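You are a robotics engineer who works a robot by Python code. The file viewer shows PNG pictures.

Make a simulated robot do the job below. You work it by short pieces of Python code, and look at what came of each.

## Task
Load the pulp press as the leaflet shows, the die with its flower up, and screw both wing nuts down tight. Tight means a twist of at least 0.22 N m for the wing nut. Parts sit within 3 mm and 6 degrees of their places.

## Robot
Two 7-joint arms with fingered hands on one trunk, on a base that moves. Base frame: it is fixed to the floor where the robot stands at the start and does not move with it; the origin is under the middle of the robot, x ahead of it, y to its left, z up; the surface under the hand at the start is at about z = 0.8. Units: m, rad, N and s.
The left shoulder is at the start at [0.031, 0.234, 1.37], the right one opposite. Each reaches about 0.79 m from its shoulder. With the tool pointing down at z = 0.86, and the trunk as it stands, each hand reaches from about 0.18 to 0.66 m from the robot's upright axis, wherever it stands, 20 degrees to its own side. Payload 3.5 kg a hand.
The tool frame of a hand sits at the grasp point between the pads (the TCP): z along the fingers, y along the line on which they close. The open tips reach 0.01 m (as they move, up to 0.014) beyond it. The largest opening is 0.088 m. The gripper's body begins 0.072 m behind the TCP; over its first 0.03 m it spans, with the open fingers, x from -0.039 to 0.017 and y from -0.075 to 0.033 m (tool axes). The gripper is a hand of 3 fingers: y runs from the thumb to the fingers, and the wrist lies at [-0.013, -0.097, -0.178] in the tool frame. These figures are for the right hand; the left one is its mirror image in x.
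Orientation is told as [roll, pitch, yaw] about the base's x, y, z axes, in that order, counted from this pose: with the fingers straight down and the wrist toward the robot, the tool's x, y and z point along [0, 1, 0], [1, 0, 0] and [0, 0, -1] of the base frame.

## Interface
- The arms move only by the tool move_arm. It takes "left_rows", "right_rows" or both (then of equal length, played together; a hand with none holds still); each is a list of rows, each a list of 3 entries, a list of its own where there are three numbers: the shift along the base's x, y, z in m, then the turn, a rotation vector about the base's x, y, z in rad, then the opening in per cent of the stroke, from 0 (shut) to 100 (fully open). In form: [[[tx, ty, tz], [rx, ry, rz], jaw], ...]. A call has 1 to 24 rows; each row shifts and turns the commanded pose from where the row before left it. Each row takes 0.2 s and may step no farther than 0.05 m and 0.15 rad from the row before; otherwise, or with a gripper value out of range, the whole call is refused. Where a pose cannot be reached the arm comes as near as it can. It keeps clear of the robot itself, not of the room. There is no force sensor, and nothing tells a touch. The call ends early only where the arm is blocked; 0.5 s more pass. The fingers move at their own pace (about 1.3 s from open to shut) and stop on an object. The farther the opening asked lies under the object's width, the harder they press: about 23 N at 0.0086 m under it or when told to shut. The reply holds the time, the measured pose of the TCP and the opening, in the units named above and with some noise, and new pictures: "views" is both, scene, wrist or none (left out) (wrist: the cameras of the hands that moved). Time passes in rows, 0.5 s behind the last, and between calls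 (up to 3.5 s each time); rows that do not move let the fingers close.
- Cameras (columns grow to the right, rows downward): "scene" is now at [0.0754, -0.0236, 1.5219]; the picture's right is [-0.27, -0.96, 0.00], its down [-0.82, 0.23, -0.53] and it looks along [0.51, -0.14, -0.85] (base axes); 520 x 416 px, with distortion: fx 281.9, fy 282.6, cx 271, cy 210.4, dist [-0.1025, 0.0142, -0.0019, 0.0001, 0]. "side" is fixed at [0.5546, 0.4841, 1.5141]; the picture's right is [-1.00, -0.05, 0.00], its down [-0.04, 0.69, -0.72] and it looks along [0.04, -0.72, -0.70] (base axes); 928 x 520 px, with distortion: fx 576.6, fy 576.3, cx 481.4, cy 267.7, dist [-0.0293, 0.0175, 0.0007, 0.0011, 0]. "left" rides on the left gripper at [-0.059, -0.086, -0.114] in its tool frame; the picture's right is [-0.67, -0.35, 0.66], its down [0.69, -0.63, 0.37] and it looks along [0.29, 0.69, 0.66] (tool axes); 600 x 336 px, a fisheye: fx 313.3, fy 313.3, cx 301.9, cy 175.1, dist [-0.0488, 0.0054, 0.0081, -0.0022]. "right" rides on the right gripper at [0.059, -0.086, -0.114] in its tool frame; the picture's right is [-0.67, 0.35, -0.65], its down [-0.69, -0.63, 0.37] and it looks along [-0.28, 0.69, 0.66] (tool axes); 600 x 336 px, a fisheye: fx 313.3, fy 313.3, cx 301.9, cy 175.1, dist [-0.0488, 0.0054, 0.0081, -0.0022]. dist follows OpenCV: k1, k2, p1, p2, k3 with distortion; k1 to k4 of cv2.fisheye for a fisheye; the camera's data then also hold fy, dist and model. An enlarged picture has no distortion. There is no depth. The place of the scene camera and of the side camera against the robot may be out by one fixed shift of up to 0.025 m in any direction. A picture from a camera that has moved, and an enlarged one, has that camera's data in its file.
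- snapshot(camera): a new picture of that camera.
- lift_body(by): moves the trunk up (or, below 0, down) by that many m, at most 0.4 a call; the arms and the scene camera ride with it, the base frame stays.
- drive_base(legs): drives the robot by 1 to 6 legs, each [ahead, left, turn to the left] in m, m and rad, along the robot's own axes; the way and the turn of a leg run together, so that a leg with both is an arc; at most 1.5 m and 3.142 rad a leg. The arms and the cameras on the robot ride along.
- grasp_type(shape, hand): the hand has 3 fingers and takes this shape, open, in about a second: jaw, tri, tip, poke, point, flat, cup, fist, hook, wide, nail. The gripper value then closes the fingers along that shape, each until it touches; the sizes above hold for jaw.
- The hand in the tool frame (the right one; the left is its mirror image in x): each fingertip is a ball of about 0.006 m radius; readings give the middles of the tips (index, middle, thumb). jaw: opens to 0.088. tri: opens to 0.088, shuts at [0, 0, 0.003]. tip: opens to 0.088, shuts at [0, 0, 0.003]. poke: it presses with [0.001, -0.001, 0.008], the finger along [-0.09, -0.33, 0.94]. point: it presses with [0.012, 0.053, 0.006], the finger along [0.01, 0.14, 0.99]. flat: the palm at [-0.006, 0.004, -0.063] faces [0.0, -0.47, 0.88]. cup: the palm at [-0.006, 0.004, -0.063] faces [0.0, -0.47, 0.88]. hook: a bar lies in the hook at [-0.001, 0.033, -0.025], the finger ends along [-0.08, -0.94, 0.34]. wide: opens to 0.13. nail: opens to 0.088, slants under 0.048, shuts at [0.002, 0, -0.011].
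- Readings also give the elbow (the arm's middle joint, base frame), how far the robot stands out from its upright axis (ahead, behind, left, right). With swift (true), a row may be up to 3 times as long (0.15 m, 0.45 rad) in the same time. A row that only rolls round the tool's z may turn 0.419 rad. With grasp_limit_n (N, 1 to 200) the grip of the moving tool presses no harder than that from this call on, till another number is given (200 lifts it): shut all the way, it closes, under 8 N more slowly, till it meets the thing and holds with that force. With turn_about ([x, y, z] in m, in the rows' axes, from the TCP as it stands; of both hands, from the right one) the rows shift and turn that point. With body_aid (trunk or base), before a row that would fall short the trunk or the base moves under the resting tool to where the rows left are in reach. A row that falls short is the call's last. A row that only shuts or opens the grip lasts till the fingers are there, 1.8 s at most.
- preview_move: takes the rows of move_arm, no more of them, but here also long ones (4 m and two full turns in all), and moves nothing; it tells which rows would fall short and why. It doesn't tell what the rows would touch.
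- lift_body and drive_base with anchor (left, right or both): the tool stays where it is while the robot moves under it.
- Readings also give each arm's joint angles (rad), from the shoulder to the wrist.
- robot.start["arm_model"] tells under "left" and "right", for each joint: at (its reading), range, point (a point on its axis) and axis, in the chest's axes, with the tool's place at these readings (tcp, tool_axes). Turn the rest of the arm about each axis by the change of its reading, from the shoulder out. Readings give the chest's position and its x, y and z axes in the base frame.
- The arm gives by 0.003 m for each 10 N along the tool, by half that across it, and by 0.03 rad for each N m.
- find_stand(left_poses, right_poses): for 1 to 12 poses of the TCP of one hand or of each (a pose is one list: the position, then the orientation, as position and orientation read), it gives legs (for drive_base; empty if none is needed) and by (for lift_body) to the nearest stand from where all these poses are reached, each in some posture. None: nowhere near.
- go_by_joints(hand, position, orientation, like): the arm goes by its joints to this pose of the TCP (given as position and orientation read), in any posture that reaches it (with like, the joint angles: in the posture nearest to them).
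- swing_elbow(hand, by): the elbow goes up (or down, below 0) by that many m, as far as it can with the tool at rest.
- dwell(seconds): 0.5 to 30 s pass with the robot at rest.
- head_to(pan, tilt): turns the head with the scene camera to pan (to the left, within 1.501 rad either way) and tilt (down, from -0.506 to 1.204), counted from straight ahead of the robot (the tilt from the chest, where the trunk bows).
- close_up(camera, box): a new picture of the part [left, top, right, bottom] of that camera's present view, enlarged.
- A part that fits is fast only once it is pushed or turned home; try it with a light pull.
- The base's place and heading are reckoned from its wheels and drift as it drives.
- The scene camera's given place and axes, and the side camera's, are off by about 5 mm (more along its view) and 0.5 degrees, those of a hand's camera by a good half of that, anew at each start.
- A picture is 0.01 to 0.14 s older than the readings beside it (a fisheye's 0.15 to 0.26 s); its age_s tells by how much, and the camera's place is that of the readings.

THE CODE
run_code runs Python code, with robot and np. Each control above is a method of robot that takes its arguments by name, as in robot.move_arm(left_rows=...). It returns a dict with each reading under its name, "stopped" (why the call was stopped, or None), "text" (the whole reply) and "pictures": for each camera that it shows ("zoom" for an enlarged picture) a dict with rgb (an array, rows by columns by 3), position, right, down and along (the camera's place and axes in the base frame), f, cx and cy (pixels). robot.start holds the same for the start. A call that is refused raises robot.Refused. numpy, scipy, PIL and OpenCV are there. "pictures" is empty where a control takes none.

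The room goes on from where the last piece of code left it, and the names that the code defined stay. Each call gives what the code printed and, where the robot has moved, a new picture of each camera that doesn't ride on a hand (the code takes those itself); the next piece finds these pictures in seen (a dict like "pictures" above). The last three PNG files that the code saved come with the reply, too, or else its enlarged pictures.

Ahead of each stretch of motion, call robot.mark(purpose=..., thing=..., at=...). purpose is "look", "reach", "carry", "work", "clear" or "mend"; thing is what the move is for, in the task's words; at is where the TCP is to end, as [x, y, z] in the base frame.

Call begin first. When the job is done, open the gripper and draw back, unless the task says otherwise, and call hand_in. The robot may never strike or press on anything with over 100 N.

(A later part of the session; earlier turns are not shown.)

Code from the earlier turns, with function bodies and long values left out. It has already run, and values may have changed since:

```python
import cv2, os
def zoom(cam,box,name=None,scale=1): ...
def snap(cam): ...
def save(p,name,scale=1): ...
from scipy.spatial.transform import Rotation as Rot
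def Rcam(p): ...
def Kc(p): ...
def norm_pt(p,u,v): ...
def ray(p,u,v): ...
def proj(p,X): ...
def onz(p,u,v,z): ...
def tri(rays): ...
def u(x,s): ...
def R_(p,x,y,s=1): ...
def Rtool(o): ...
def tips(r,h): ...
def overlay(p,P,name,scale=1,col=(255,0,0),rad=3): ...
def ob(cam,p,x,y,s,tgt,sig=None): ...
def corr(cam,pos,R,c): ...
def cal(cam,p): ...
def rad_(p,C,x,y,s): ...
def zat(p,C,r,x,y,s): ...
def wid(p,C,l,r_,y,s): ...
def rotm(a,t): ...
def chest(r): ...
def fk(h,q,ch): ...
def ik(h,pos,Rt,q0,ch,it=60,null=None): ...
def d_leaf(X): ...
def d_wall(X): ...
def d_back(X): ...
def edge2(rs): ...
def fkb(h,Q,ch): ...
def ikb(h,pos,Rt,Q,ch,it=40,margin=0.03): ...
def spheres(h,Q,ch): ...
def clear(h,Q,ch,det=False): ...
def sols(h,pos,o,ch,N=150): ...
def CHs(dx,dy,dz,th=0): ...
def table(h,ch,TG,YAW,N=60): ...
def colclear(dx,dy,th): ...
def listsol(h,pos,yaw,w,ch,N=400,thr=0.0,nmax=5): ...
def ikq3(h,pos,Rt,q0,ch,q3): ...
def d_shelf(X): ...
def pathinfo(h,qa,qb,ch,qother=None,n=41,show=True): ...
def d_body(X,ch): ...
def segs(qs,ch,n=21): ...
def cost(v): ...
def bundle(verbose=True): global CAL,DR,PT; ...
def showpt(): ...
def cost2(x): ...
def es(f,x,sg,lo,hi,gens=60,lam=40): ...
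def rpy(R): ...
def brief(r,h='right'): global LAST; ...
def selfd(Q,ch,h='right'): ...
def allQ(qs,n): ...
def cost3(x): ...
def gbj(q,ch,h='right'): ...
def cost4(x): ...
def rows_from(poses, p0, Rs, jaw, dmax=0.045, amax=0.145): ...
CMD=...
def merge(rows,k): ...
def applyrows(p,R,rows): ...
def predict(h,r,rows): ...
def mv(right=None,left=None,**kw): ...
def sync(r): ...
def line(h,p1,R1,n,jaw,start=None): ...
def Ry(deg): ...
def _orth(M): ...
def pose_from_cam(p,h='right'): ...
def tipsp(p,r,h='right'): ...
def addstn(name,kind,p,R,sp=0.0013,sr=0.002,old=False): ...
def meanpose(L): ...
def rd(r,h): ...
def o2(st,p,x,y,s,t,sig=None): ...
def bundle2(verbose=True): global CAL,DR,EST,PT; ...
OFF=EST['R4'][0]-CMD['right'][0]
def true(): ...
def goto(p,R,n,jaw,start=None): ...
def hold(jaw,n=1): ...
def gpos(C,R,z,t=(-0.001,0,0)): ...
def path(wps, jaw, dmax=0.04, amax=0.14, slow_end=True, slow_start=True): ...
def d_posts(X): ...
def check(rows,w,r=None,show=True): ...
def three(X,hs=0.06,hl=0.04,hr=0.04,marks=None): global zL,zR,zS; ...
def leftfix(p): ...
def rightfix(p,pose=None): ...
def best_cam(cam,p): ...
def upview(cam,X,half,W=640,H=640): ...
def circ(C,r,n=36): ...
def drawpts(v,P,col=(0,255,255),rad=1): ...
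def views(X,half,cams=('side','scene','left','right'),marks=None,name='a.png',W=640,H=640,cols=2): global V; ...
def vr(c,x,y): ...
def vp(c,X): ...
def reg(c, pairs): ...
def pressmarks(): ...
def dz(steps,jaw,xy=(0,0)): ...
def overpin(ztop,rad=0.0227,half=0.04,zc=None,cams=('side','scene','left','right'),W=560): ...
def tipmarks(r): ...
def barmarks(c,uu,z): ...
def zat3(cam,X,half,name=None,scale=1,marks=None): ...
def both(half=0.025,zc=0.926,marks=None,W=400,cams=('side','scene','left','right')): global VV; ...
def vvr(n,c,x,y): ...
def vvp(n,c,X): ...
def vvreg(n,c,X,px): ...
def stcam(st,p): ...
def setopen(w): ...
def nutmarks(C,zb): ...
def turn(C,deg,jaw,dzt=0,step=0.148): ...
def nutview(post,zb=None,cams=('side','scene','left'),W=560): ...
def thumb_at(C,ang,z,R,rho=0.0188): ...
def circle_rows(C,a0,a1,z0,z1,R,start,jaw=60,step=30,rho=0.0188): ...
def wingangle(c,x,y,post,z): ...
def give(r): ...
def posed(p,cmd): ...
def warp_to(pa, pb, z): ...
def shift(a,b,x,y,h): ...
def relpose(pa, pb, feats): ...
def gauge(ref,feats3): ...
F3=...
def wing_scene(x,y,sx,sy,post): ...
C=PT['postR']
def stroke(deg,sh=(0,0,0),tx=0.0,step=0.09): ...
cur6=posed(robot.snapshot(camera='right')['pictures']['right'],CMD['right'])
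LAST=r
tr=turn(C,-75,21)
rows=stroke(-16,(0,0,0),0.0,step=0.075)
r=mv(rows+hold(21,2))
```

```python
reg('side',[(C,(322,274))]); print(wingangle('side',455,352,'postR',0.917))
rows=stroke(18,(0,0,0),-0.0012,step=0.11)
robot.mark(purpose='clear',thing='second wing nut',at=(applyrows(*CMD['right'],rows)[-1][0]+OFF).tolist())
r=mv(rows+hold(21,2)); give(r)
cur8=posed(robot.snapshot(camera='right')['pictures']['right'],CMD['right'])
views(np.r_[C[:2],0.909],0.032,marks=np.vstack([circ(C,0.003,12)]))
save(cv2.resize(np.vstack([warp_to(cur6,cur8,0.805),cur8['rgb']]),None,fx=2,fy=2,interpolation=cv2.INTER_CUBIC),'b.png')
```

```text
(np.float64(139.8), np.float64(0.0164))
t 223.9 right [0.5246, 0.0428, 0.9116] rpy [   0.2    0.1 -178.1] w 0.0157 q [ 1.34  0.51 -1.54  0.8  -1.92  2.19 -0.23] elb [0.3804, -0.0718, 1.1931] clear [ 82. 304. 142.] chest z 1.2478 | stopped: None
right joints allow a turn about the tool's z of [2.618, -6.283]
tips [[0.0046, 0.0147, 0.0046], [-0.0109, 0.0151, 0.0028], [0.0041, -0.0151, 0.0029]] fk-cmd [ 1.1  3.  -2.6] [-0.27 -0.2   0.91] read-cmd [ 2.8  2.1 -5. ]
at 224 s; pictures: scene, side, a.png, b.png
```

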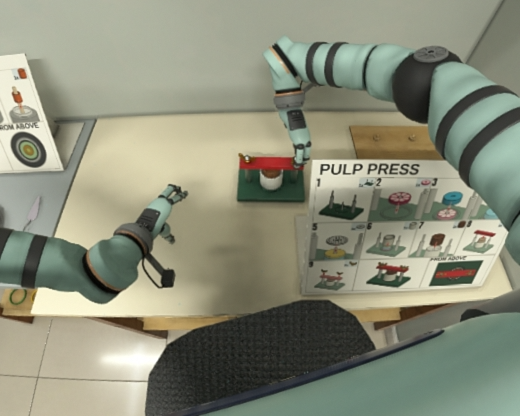

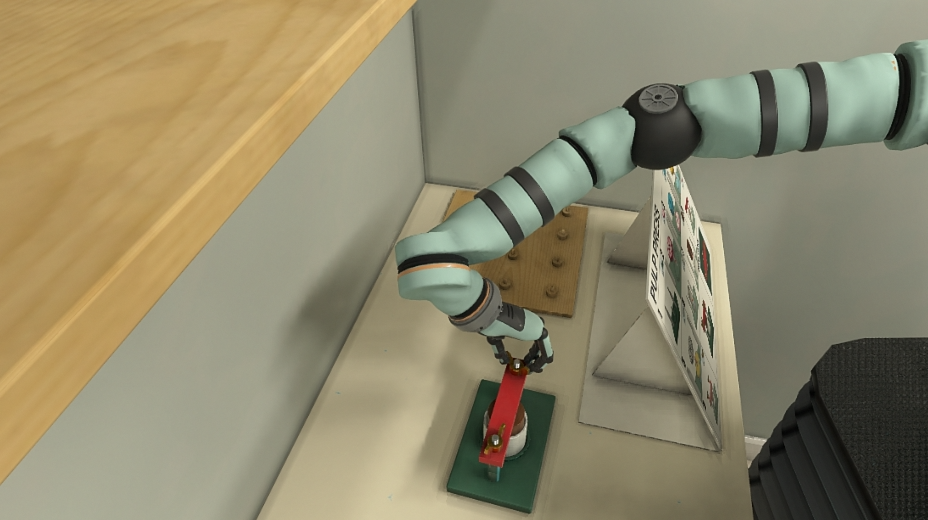

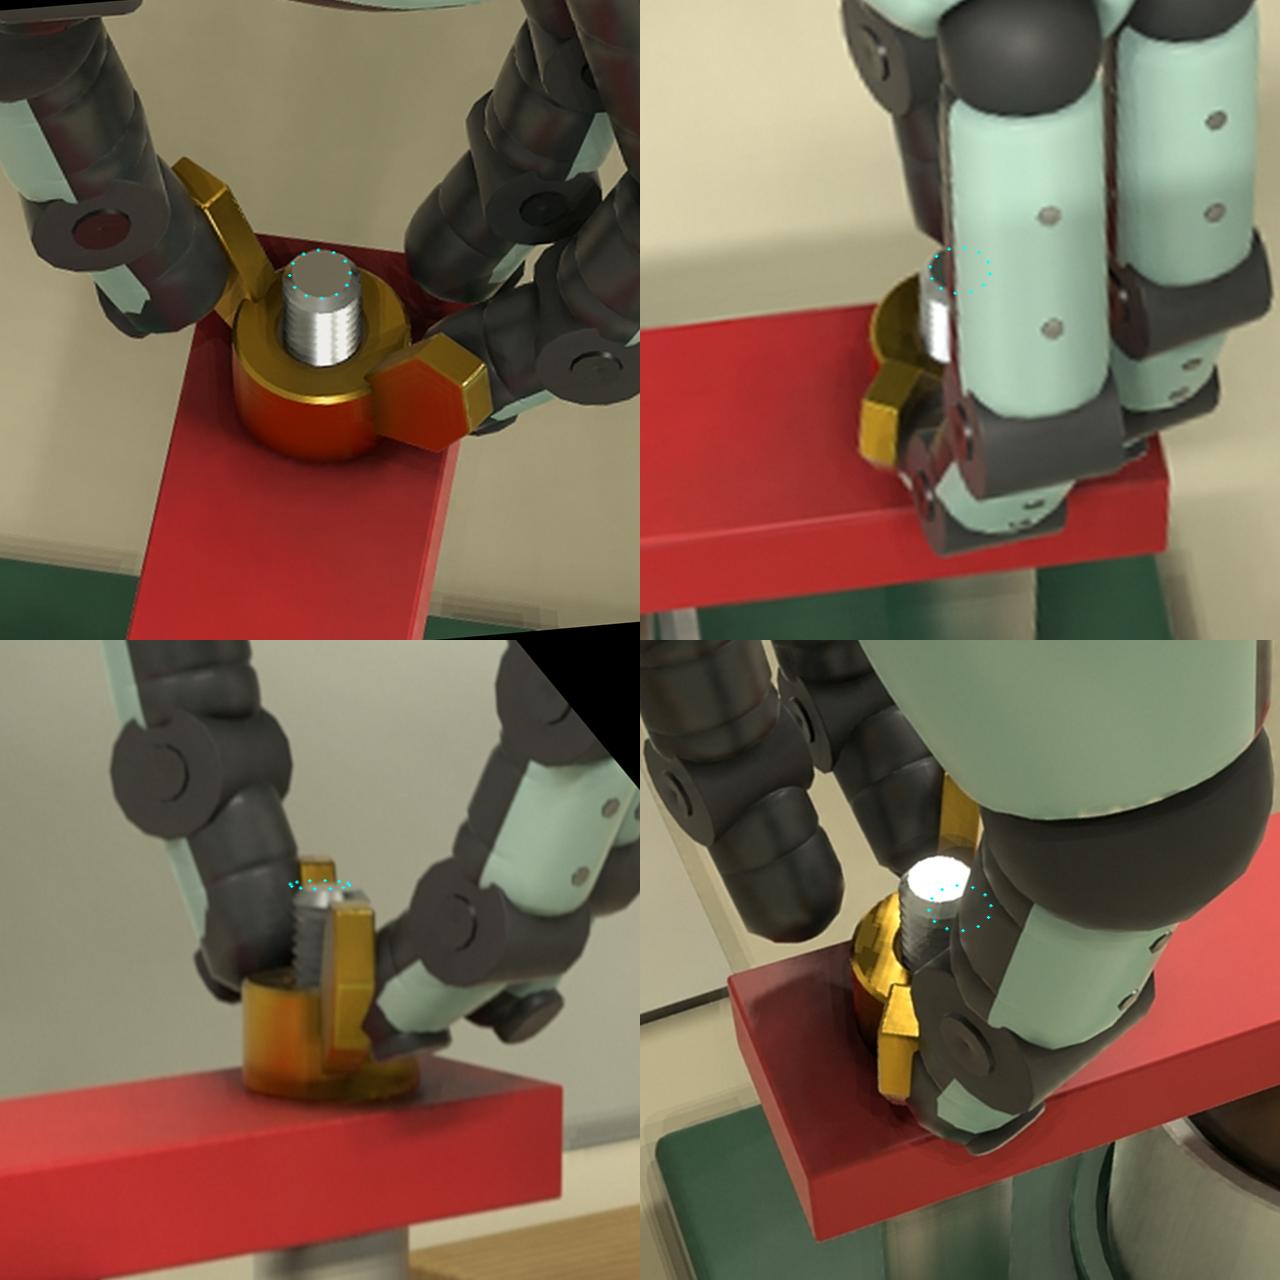

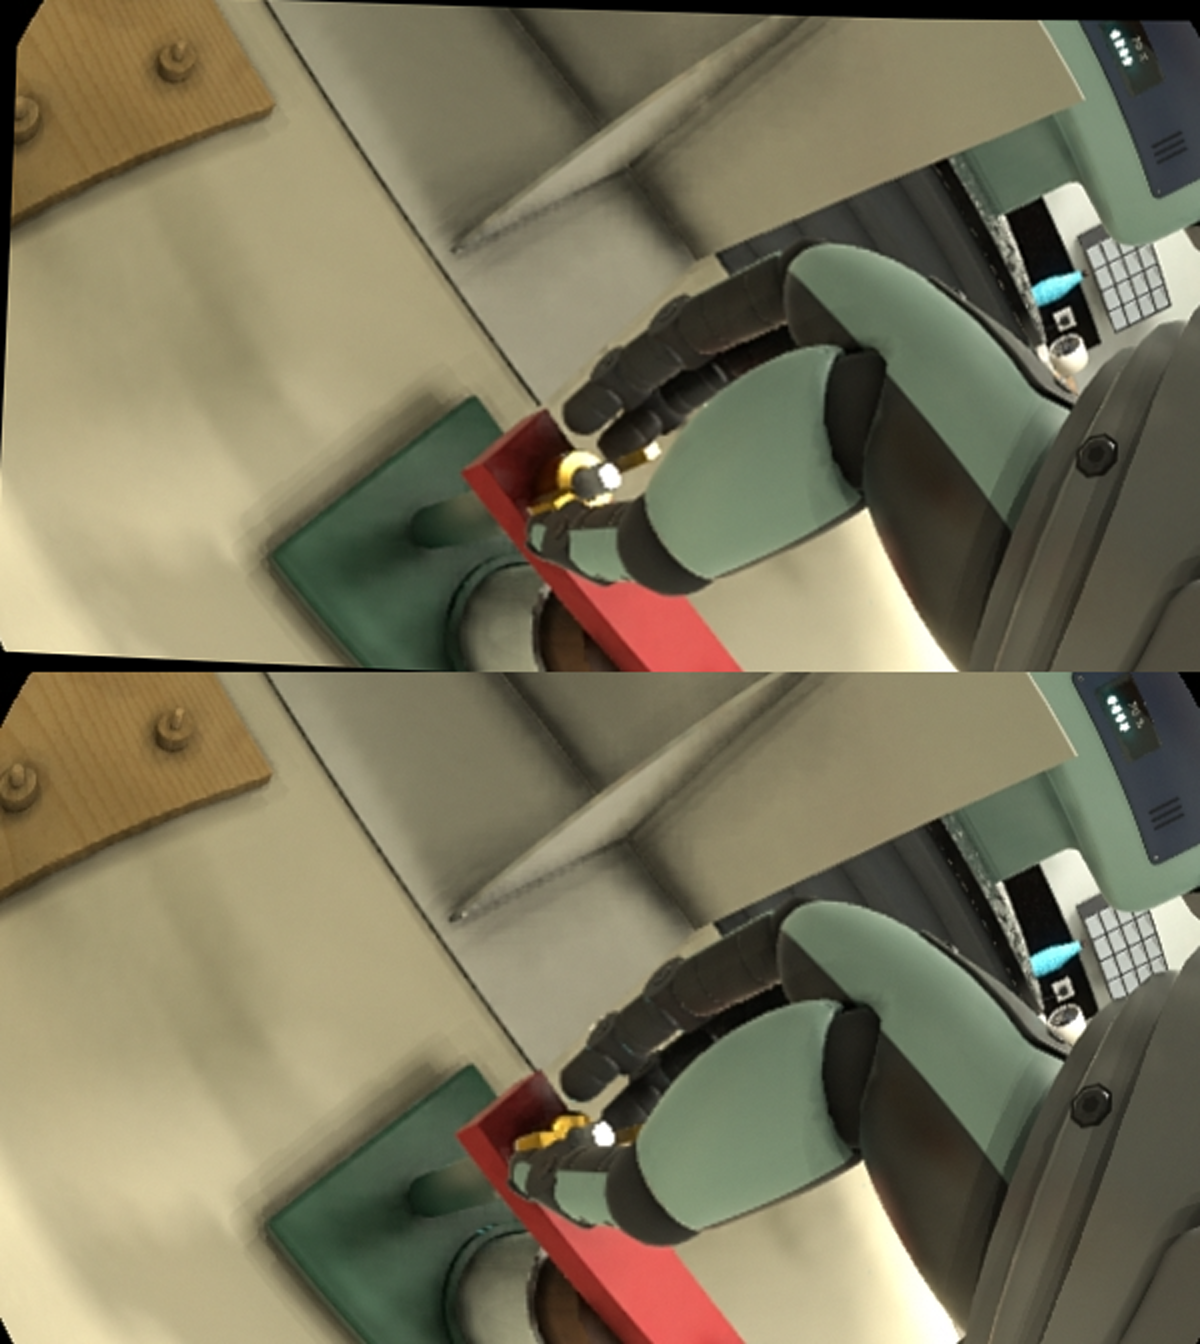

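```python
r=mv([[[0,0,0],[0,0,0],42]]+hold(42,1)); give(r)
cur9=posed(robot.snapshot(camera='right')['pictures']['right'],CMD['right'])
relpose(cur9,cur8,[(134,52,8,0.807),(88,30,8,0.812),(135,275,8,0.815),(236,198,8,0.815),(228,122,8,0.802),(316,83,8,0.81)])
views(np.r_[C[:2],0.909],0.032,marks=np.vstack([circ(C,0.003,12)]))
```

```text
t 225.9 right [0.5231, 0.0401, 0.9116] rpy [   0.2    0.2 -178.9] w 0.0365 q [ 1.34  0.51 -1.53  0.8  -1.92  2.19 -0.22] elb [0.3777, -0.072, 1.1937] clear [ 80. 303. 141.] chest z 1.2469 | stopped: None
right joints allow a turn about the tool's z of [2.618, -6.283]
tips [[0.0043, 0.0244, 0.0044], [-0.0096, 0.0245, 0.0027], [0.0001, -0.025, 0.0017]] fk-cmd [ 0.8  1.  -2.8] [-0.24 -0.14  0.05] read-cmd [ 1.3 -0.6 -5. ]
(134, 52) [ 1.7 -2.3] 0.99 [ 0.424 -0.134  0.807]
(88, 30) [ 2.2 -2.8] 0.9 [ 0.452 -0.18   0.812]
(135, 275) [-2.9 -3.5] 1.0 [0.566 0.006 0.815]
(236, 198) [-0.8 -1.3] 1.0 [0.46  0.032 0.815]
(228, 122) [ 0.3 -0.7] 0.94 [ 0.393 -0.018  0.802]
(316, 83) [0.8 1.1] 0.95 [0.228 0.024 0.81 ]
shift mm, turn deg [ 0.06  2.04 -0.59  0.17  0.14  0.88] sd [0.17 0.22 0.4  0.09 0.09 0.04] res [-0.1  0.2  0.  -0.   0.1 -0.  -0.1  0.   0.  -0.2  0.2  0. ]
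at 226 s; pictures: scene, side, a.png
```

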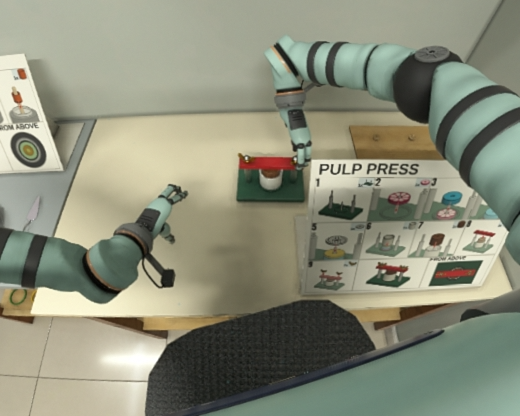

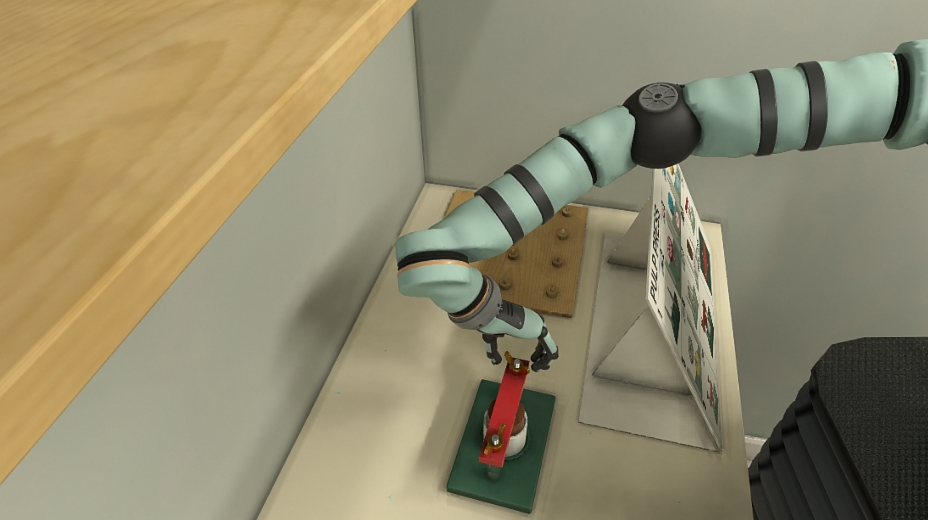

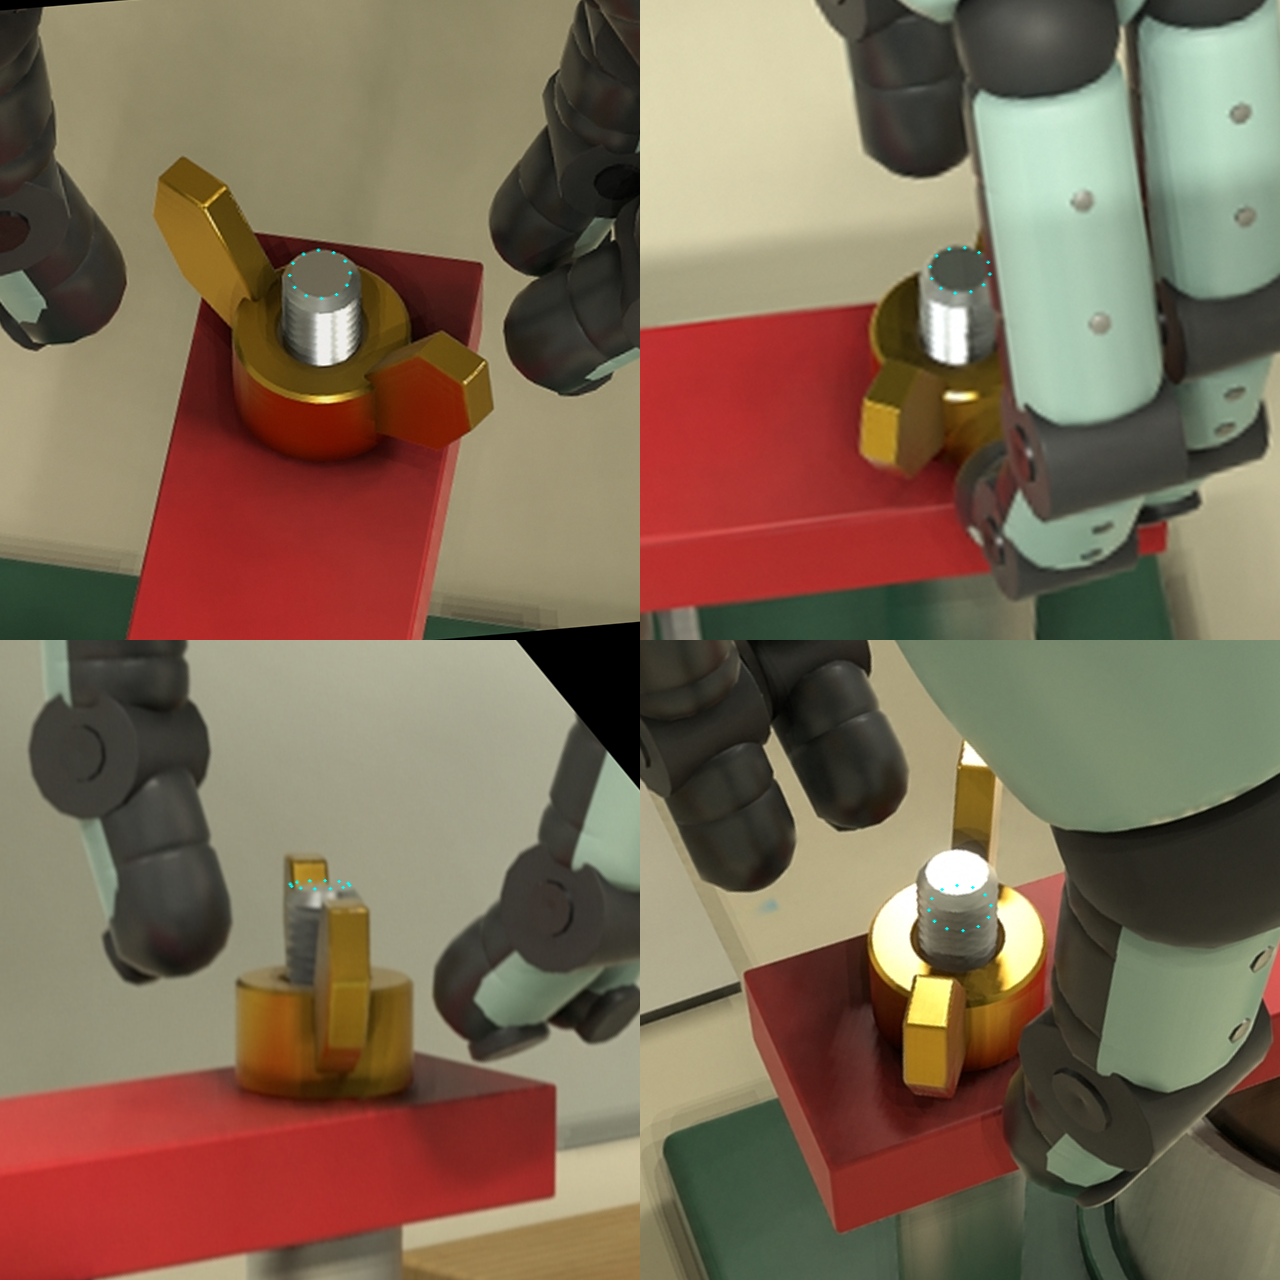

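```python
CR=PT['postR'].copy(); C=PT['postL']; T=true()
Y1=-76; G=gpos(C,Ry(Y1),0.9138,(-0.0045,0.0008,0))
rows=path([(T+[0,0.001,0.022],-174),(np.array([0.535,0.095,0.952]),-122),(G+[-0.001,-0.004,0.028],-81),(G+[0,0,0.016],Y1-1),(G,Y1)],40,amax=0.145)
for row in rows[-2:]: row[2]=34
for (p,R),row in zip(applyrows(*CMD['right'],rows),rows):
    w=np.interp(row[2],[0,60],[0.0065,0.0326]); T_=p+OFF+np.array([[0.005,w,0.003],[-0.009,w,0.003],[0,-w,0.003]])@R.T
    o=[]
    for cc,wa_ in ((CR,140),(C,60)):
        u=np.array([np.cos(np.radians(wa_)),np.sin(np.radians(wa_))]); d=T_[:,:2]-cc[:2]; a=np.maximum(np.abs(d@u)-0.0205,0); b=np.maximum(np.abs(d@[-u[1],u[0]])-0.002,0); o.append(round(1000*(np.sqrt(a*a+b*b+np.maximum(T_[:,2]-0.002-0.9171,0)**2).min()-0.0065),1))
    print((p+OFF).round(3),round(np.degrees(np.arctan2(R[1,1],R[0,1]))),o)
Q=check(rows,0.036,show=False); print(robot.preview_move(right_rows=rows)['text'])
```

```text
[0.522 0.041 0.926] -177 [np.float64(4.5), np.float64(87.3)]
[0.522 0.043 0.938] -172 [np.float64(14.2), np.float64(85.3)]
[0.523 0.046 0.942] -164 [np.float64(16.8), np.float64(79.2)]
[0.525 0.053 0.945] -156 [np.float64(18.0), np.float64(70.6)]
[0.527 0.062 0.948] -148 [np.float64(19.3), np.float64(60.5)]
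[0.529 0.072 0.95 ] -140 [np.float64(21.1), np.float64(50.1)]
[0.532 0.083 0.951] -132 [np.float64(23.7), np.float64(40.7)]
[0.534 0.092 0.952] -124 [np.float64(28.2), np.float64(33.1)]
[0.537 0.103 0.952] -116 [np.float64(33.5), np.float64(26.8)]
[0.54  0.116 0.951] -109 [np.float64(42.0), np.float64(22.9)]
[0.544 0.13  0.949] -101 [np.float64(52.3), np.float64(20.1)]
[0.547 0.142 0.946] -93 [np.float64(62.4), np.float64(17.7)]
[0.549 0.15  0.943] -85 [np.float64(70.0), np.float64(16.0)]
[0.551 0.156 0.933] -78 [np.float64(74.6), np.float64(8.3)]
[0.551 0.157 0.92 ] -76 [np.float64(76.3), np.float64(2.4)]
[0.551 0.157 0.914] -76 [np.float64(76.4), np.float64(2.5)]
16 rows; min leaf/wall/back [ 88. 303. 142.] post 7 left 105 end q [ 1.6   0.21 -1.89  1.04 -2.27  1.87 -1.17]
every row is in reach
right fingertips at the last pose, as now bent (base frame): [[0.563, 0.134, 0.907], [0.548, 0.129, 0.908], [0.546, 0.18, 0.909]]
at 226 s; pictures: scene, side
```

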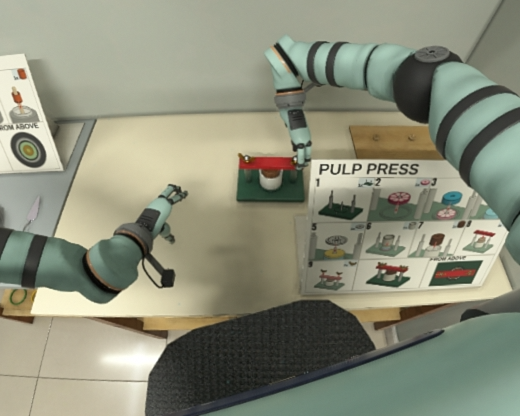

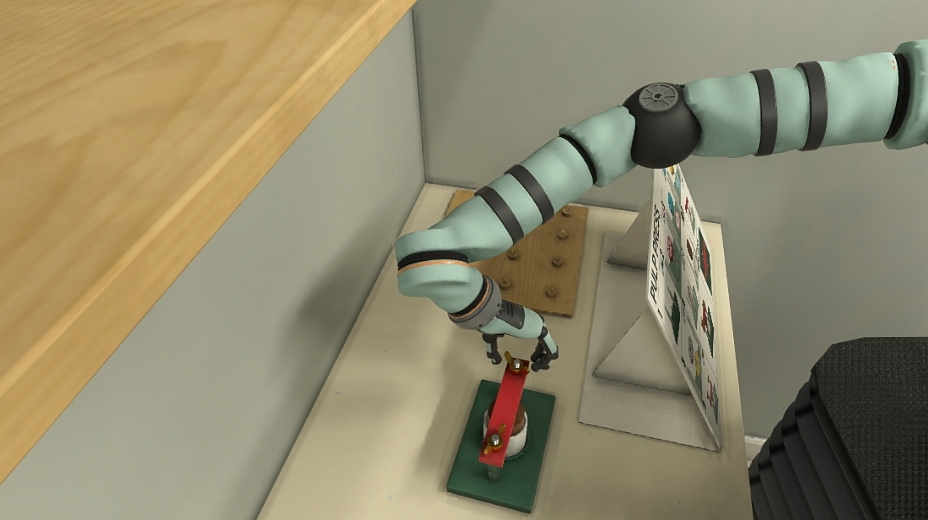

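```python
for row in rows: row[2]=42
robot.mark(purpose='reach',thing='first wing nut',at=G.tolist())
r=mv(rows+hold(42,1)); give(r)
ref9=posed(robot.snapshot(camera='right')['pictures']['right'],CMD['right'])
views(np.r_[C[:2],0.909],0.032,marks=np.vstack([circ(C,0.003,12)]))
```

```text
t 230.3 right [0.5526, 0.1566, 0.9105] rpy [ -0.1   0.1 -76.1] w 0.0365 q [ 1.6   0.22 -1.9   1.04 -2.26  1.87 -1.17] elb [0.3804, 0.0337, 1.2333] clear [ 98. 304. 224.] chest z 1.248 | stopped: None
right joints allow a turn about the tool's z of [0.524, -3.665]
tips [[0.0043, 0.0244, 0.0044], [-0.0096, 0.0245, 0.0027], [0.0001, -0.025, 0.0017]] fk-cmd [-0.5 -0.2 -1.3] [ 0.15 -0.02 -0.09] read-cmd [ 2.   0.4 -4.6]
at 230 s; pictures: scene, side, a.png
```

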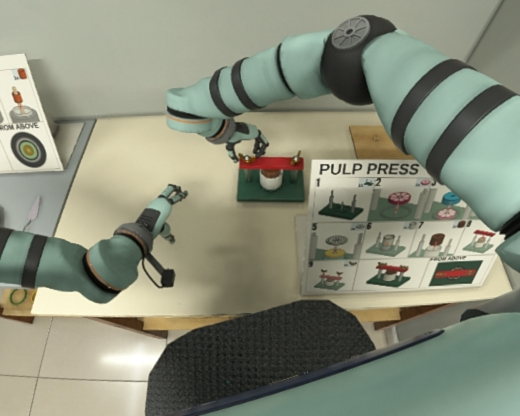

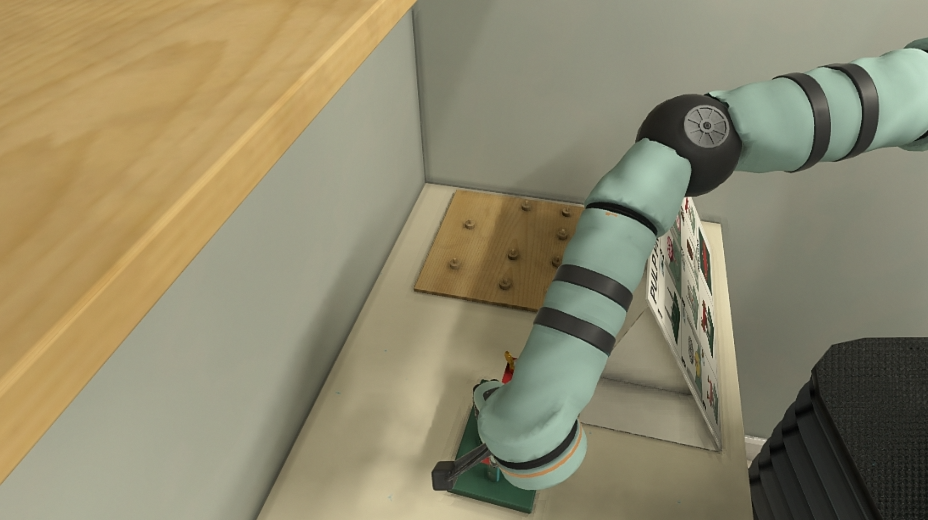

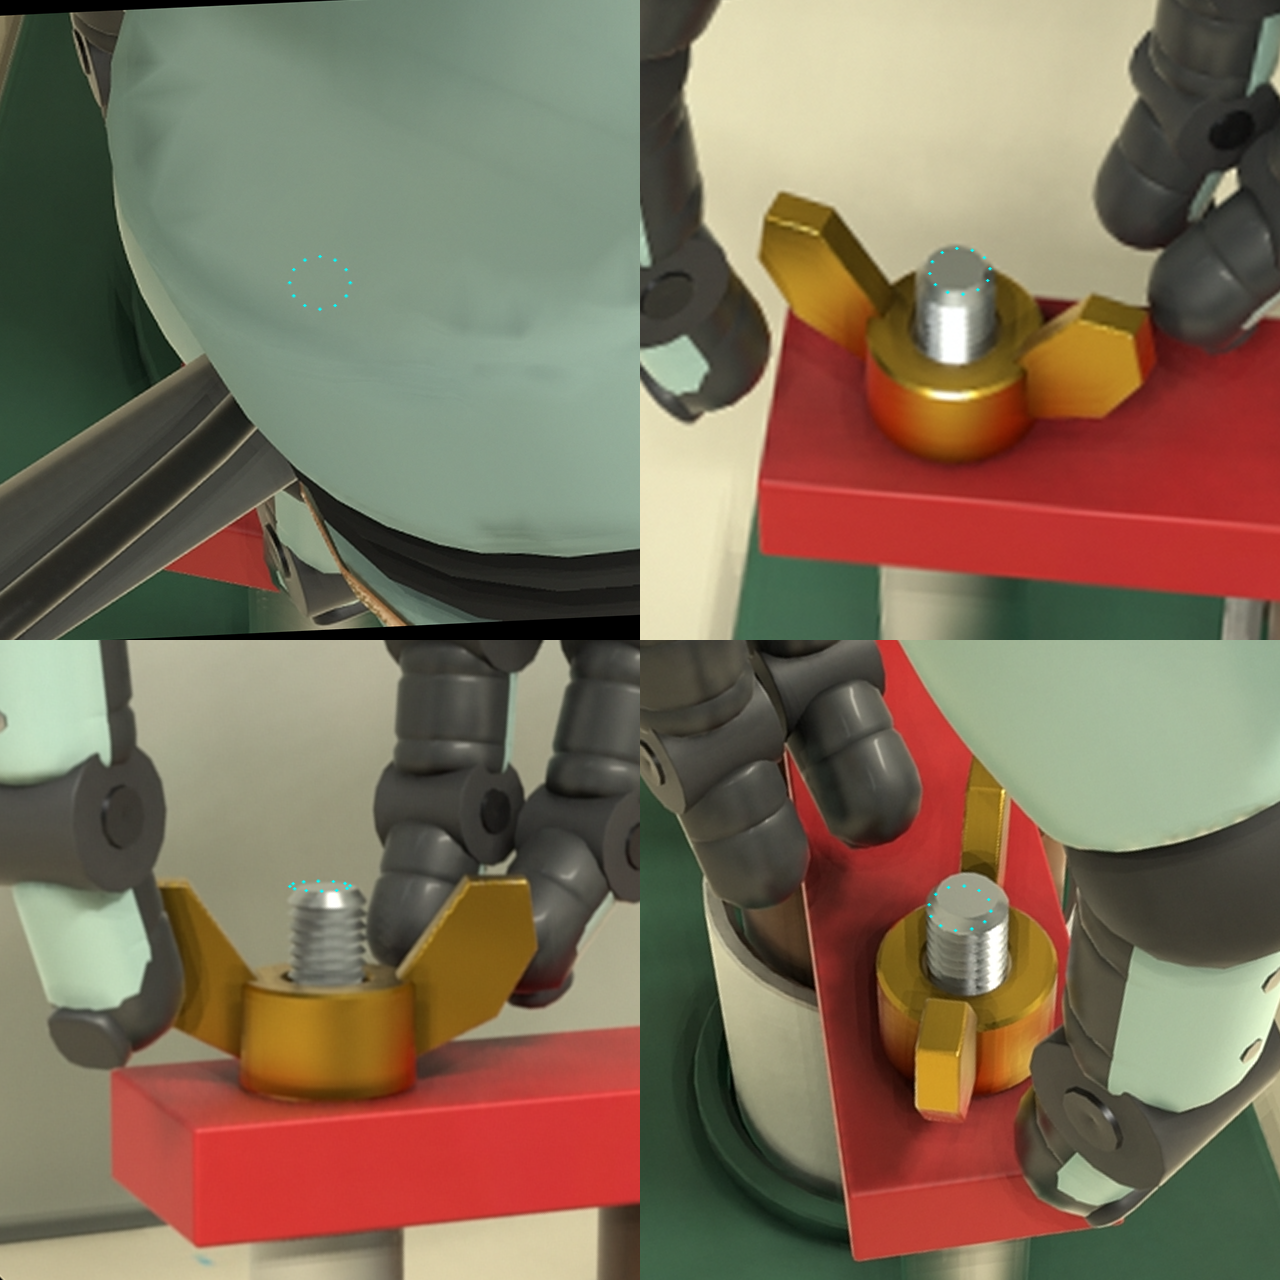

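```python
robot.mark(purpose='work',thing='first wing nut',at=gpos(C,Ry(-104),0.9138,(-0.005,0.0008,0)).tolist())
r=mv([[[-0.0007,0,0],[0,0,0],30],[[0,0,0],[0,0,0],21]]); give(r)
rows=stroke(-28,(0,0,0),0.0006,step=0.085); pv=robot.preview_move(right_rows=rows)['text']; print(pv)
if 'every row is in reach' in pv:
    r=mv(rows+hold(21,2)); give(r)
    cur10=posed(robot.snapshot(camera='right')['pictures']['right'],CMD['right'])
views(np.r_[C[:2],0.909],0.032,marks=np.vstack([circ(C,0.003,12)]))
```

```text
t 231.8 right [0.5507, 0.1569, 0.9131] rpy [  0.    0.2 -75.8] w 0.0169 q [ 1.6   0.22 -1.9   1.05 -2.26  1.87 -1.17] elb [0.3835, 0.0337, 1.2342] clear [ 97. 304. 227.] chest z 1.2469 | stopped: None
right joints allow a turn about the tool's z of [0.524, -3.665]
tips [[0.0042, 0.008, 0.0009], [-0.0085, 0.0149, 0.0025], [-0.0015, -0.0119, 0.0016]] fk-cmd [-2.3 -0.  -2.6] [0.13 0.12 0.14] read-cmd [ 0.8  0.7 -2. ]
every row is in reach
right fingertips at the last pose, as now bent (base frame): [[0.555, 0.145, 0.91], [0.54, 0.142, 0.908], [0.553, 0.166, 0.91]]
t 233.9 right [0.5535, 0.1537, 0.9122] rpy [   0.3   -0.1 -103.3] w 0.018 q [ 1.55  0.06 -1.91  0.61 -2.14  2.09 -1.16] elb [0.3662, 0.0735, 1.2042] clear [ 88. 304. 176.] chest z 1.2477 | stopped: None
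right joints allow a turn about the tool's z of [0.0, -4.189]
tips [[0.0054, 0.0122, 0.0024], [-0.0071, 0.018, 0.0041], [-0.008, -0.0168, 0.0021]] fk-cmd [ 1.  -0.5 -2.4] [-0.21 -0.33  0.74] read-cmd [ 2.6 -0.6 -2.9]
at 234 s; pictures: scene, side, a.png
```

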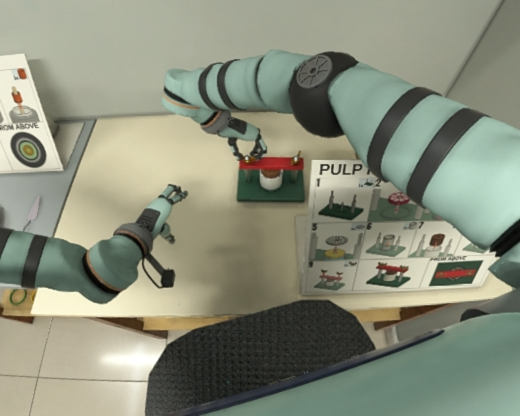

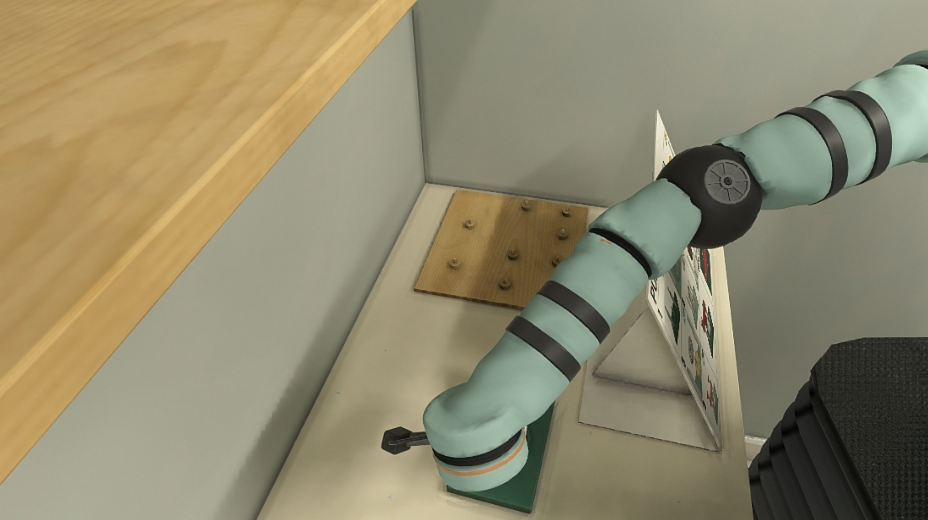

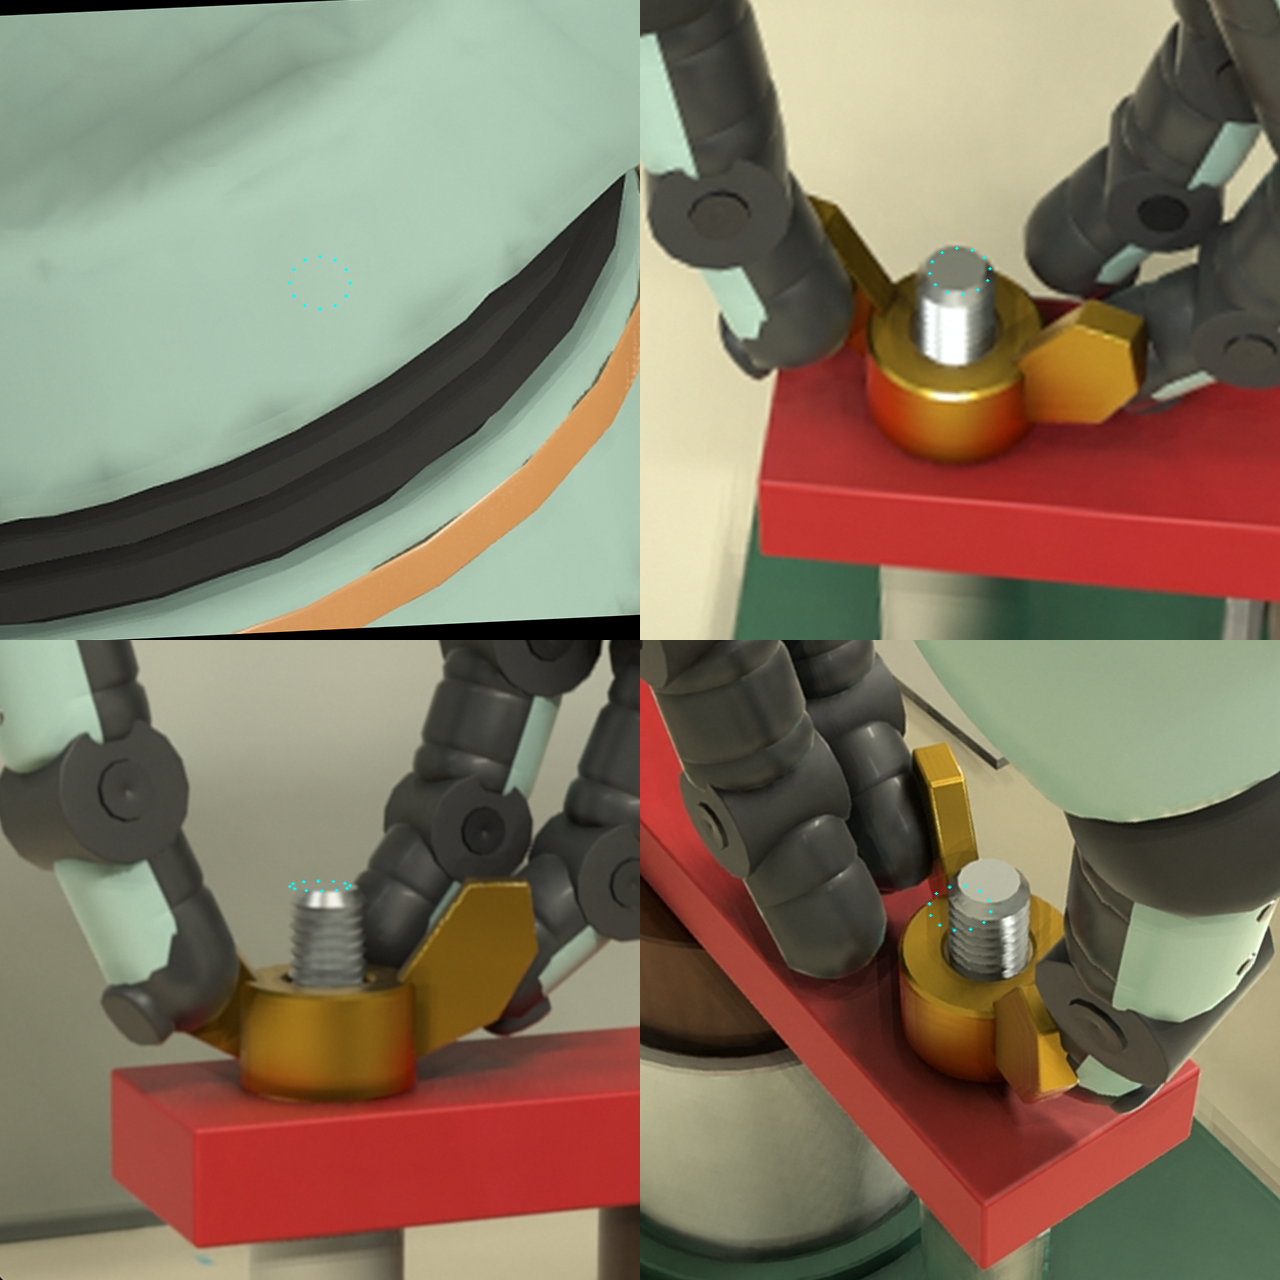

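```python
print(wing_scene(1110,321,956,267,'postL')); gauge(ref9,F3)
END=np.array([0.53,0.10,1.04])
wps=[(gpos(C,Ry(-90),0.914,(-0.005,0.0006,0)),-90),(gpos(C,Ry(-77),0.9155,(-0.0045,0.0004,0)),-77),(gpos(C,Ry(-73),0.932,(-0.0045,0,0)),-73),(np.array([0.546,0.145,0.975]),-73),(END,-73)]
rows=path(wps,21,slow_start=False,amax=0.12)
for row,(p,R) in zip(rows,applyrows(*CMD['right'],rows)):
    yw=np.degrees(np.arctan2(R[1,1],R[0,1])); z=(p+OFF)[2]; row[2]=21 if yw<-85 else (42 if z<0.94 else 100)
    print((p+OFF).round(4),round(yw,1),row[2])
Q=check(rows,0.088,show=False); print(robot.preview_move(right_rows=rows)['text']); X_,rr_,_=spheres('right',Q,chest(LAST)); print('shelf',d_shelf(X_.reshape(-1,3)).min())
```

```text
(np.float64(-122.1), np.float64(0.0169))
(42, 208) [3.2 2.3] 0.82 [0.679 0.18  0.801]
(67, 20) [3.8 2.5] 0.86 [0.78  0.027 0.801]
(132, 247) [3.  1.5] 0.95 [0.606 0.172 0.815]
(298, 234) [1.2 2.1] 0.54 [0.548 0.156 0.916]
shift mm, turn deg [ 2.2   0.13  1.51 -0.1  -0.27  0.5 ] sd [0.25 0.22 0.36 0.1  0.12 0.06] res [ 0.3 -0.8 -0.6  0.3 -0.1  0.1  0.2  0.3]
[0.5515 0.1552 0.9138] -97.5 21
[0.5516 0.1555 0.914 ] -91.0 21
[0.5513 0.1559 0.9144] -84.5 42
[0.5509 0.1563 0.9153] -78.0 42
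[0.5505 0.1552 0.9409] -73.0 100
[0.5457 0.1443 0.9768] -73.0 100
[0.539  0.1261 1.0084] -73.0 100
[0.5341 0.1118 1.0265] -73.0 100
[0.5314 0.1041 1.0354] -73.0 100
[0.53 0.1  1.04] -73.0 100
10 rows; min leaf/wall/back [ 93. 304. 186.] post 34 left 91 end q [ 1.87  0.58 -1.89  1.56 -2.21  1.94 -1.17]
every row is in reach
right fingertips at the last pose, as now bent (base frame): [[0.539, 0.09, 1.034], [0.529, 0.08, 1.033], [0.518, 0.113, 1.035]]
shelf 0.14405693346165607
at 234 s; pictures: scene, side
```

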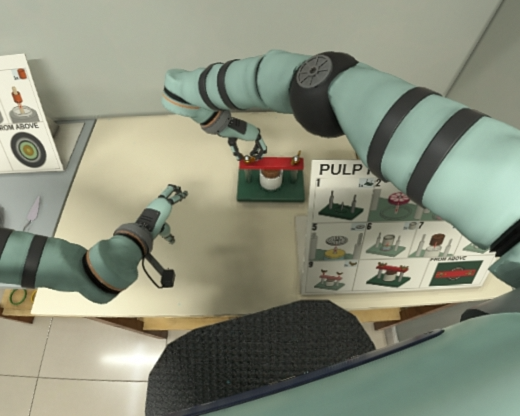

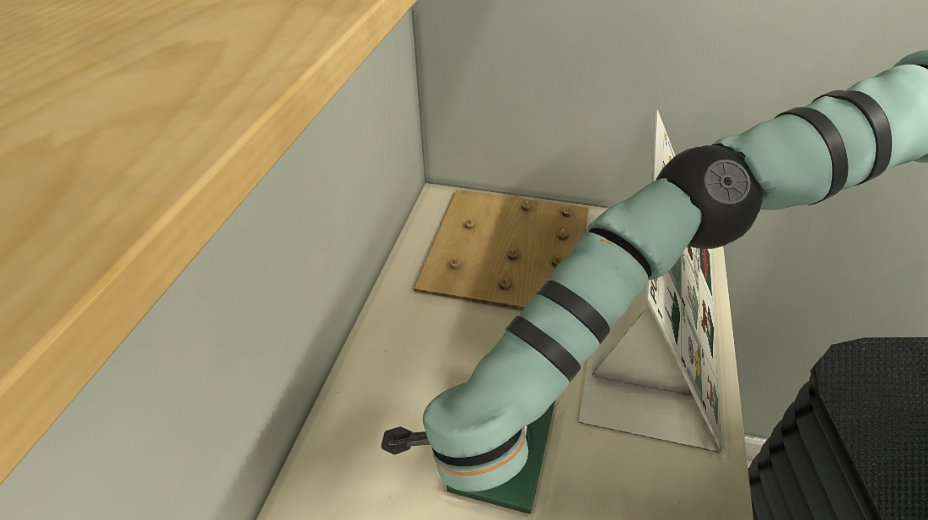

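```python
piv=np.r_[C[:2],0.910]; n=3; p,R=CMD['right']; p=p+OFF; rows=[]
for i in range(n):
    Rd=Rot.from_rotvec([0,np.radians(-5)/n,0])*Rot.from_rotvec([0,0,np.radians(-10)/n]); q=piv+Rd.apply(p-piv)+R[:,0]*0.0015/n
    rows.append([(q-p).tolist(),Rd.as_rotvec().tolist(),21]); p=q
Q=check(rows,0.02); pv=robot.preview_move(right_rows=rows)['text']; print(pv)
if 'every row is in reach' in pv:
    robot.mark(purpose='work',thing='first wing nut',at=p.tolist())
    r=mv(rows+hold(21,2)); give(r)
    cur11=posed(robot.snapshot(camera='right')['pictures']['right'],CMD['right'])
    views(np.r_[C[:2],0.909],0.032,marks=np.vstack([circ(C,0.003,12)]))
```

```text
0 [0.552 0.153 0.913] [ 1.54  0.06 -1.9   0.61 -2.14  2.09 -1.09] [ 87. 304. 174.] post 0 left 125
1 [0.553 0.153 0.913] [ 1.54  0.06 -1.88  0.61 -2.14  2.09 -1.03] [ 87. 304. 173.] post 0 left 126
2 [0.553 0.153 0.913] [ 1.54  0.07 -1.87  0.61 -2.14  2.09 -0.97] [ 86. 304. 171.] post 0 left 127
every row is in reach
right fingertips at the last pose, as now bent (base frame): [[0.554, 0.141, 0.908], [0.539, 0.14, 0.906], [0.553, 0.172, 0.909]]
t 235.4 right [0.5547, 0.1523, 0.9107] rpy [   4.9    1.5 -113.3] w 0.0194 q [ 1.54  0.06 -1.88  0.59 -2.13  2.1  -0.98] elb [0.3663, 0.0704, 1.2035] clear [ 86. 304. 172.] chest z 1.2473 | stopped: None
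right joints allow a turn about the tool's z of [0.175, -4.712]
tips [[0.0052, 0.0129, 0.0026], [-0.0069, 0.0186, 0.0039], [-0.0109, -0.0172, 0.0012]] fk-cmd [ 0.2  0.4 -2.4] [-0.33 -0.21  0.61] read-cmd [ 2.8 -0.8 -4.8]
at 235 s; pictures: scene, side, a.png
```

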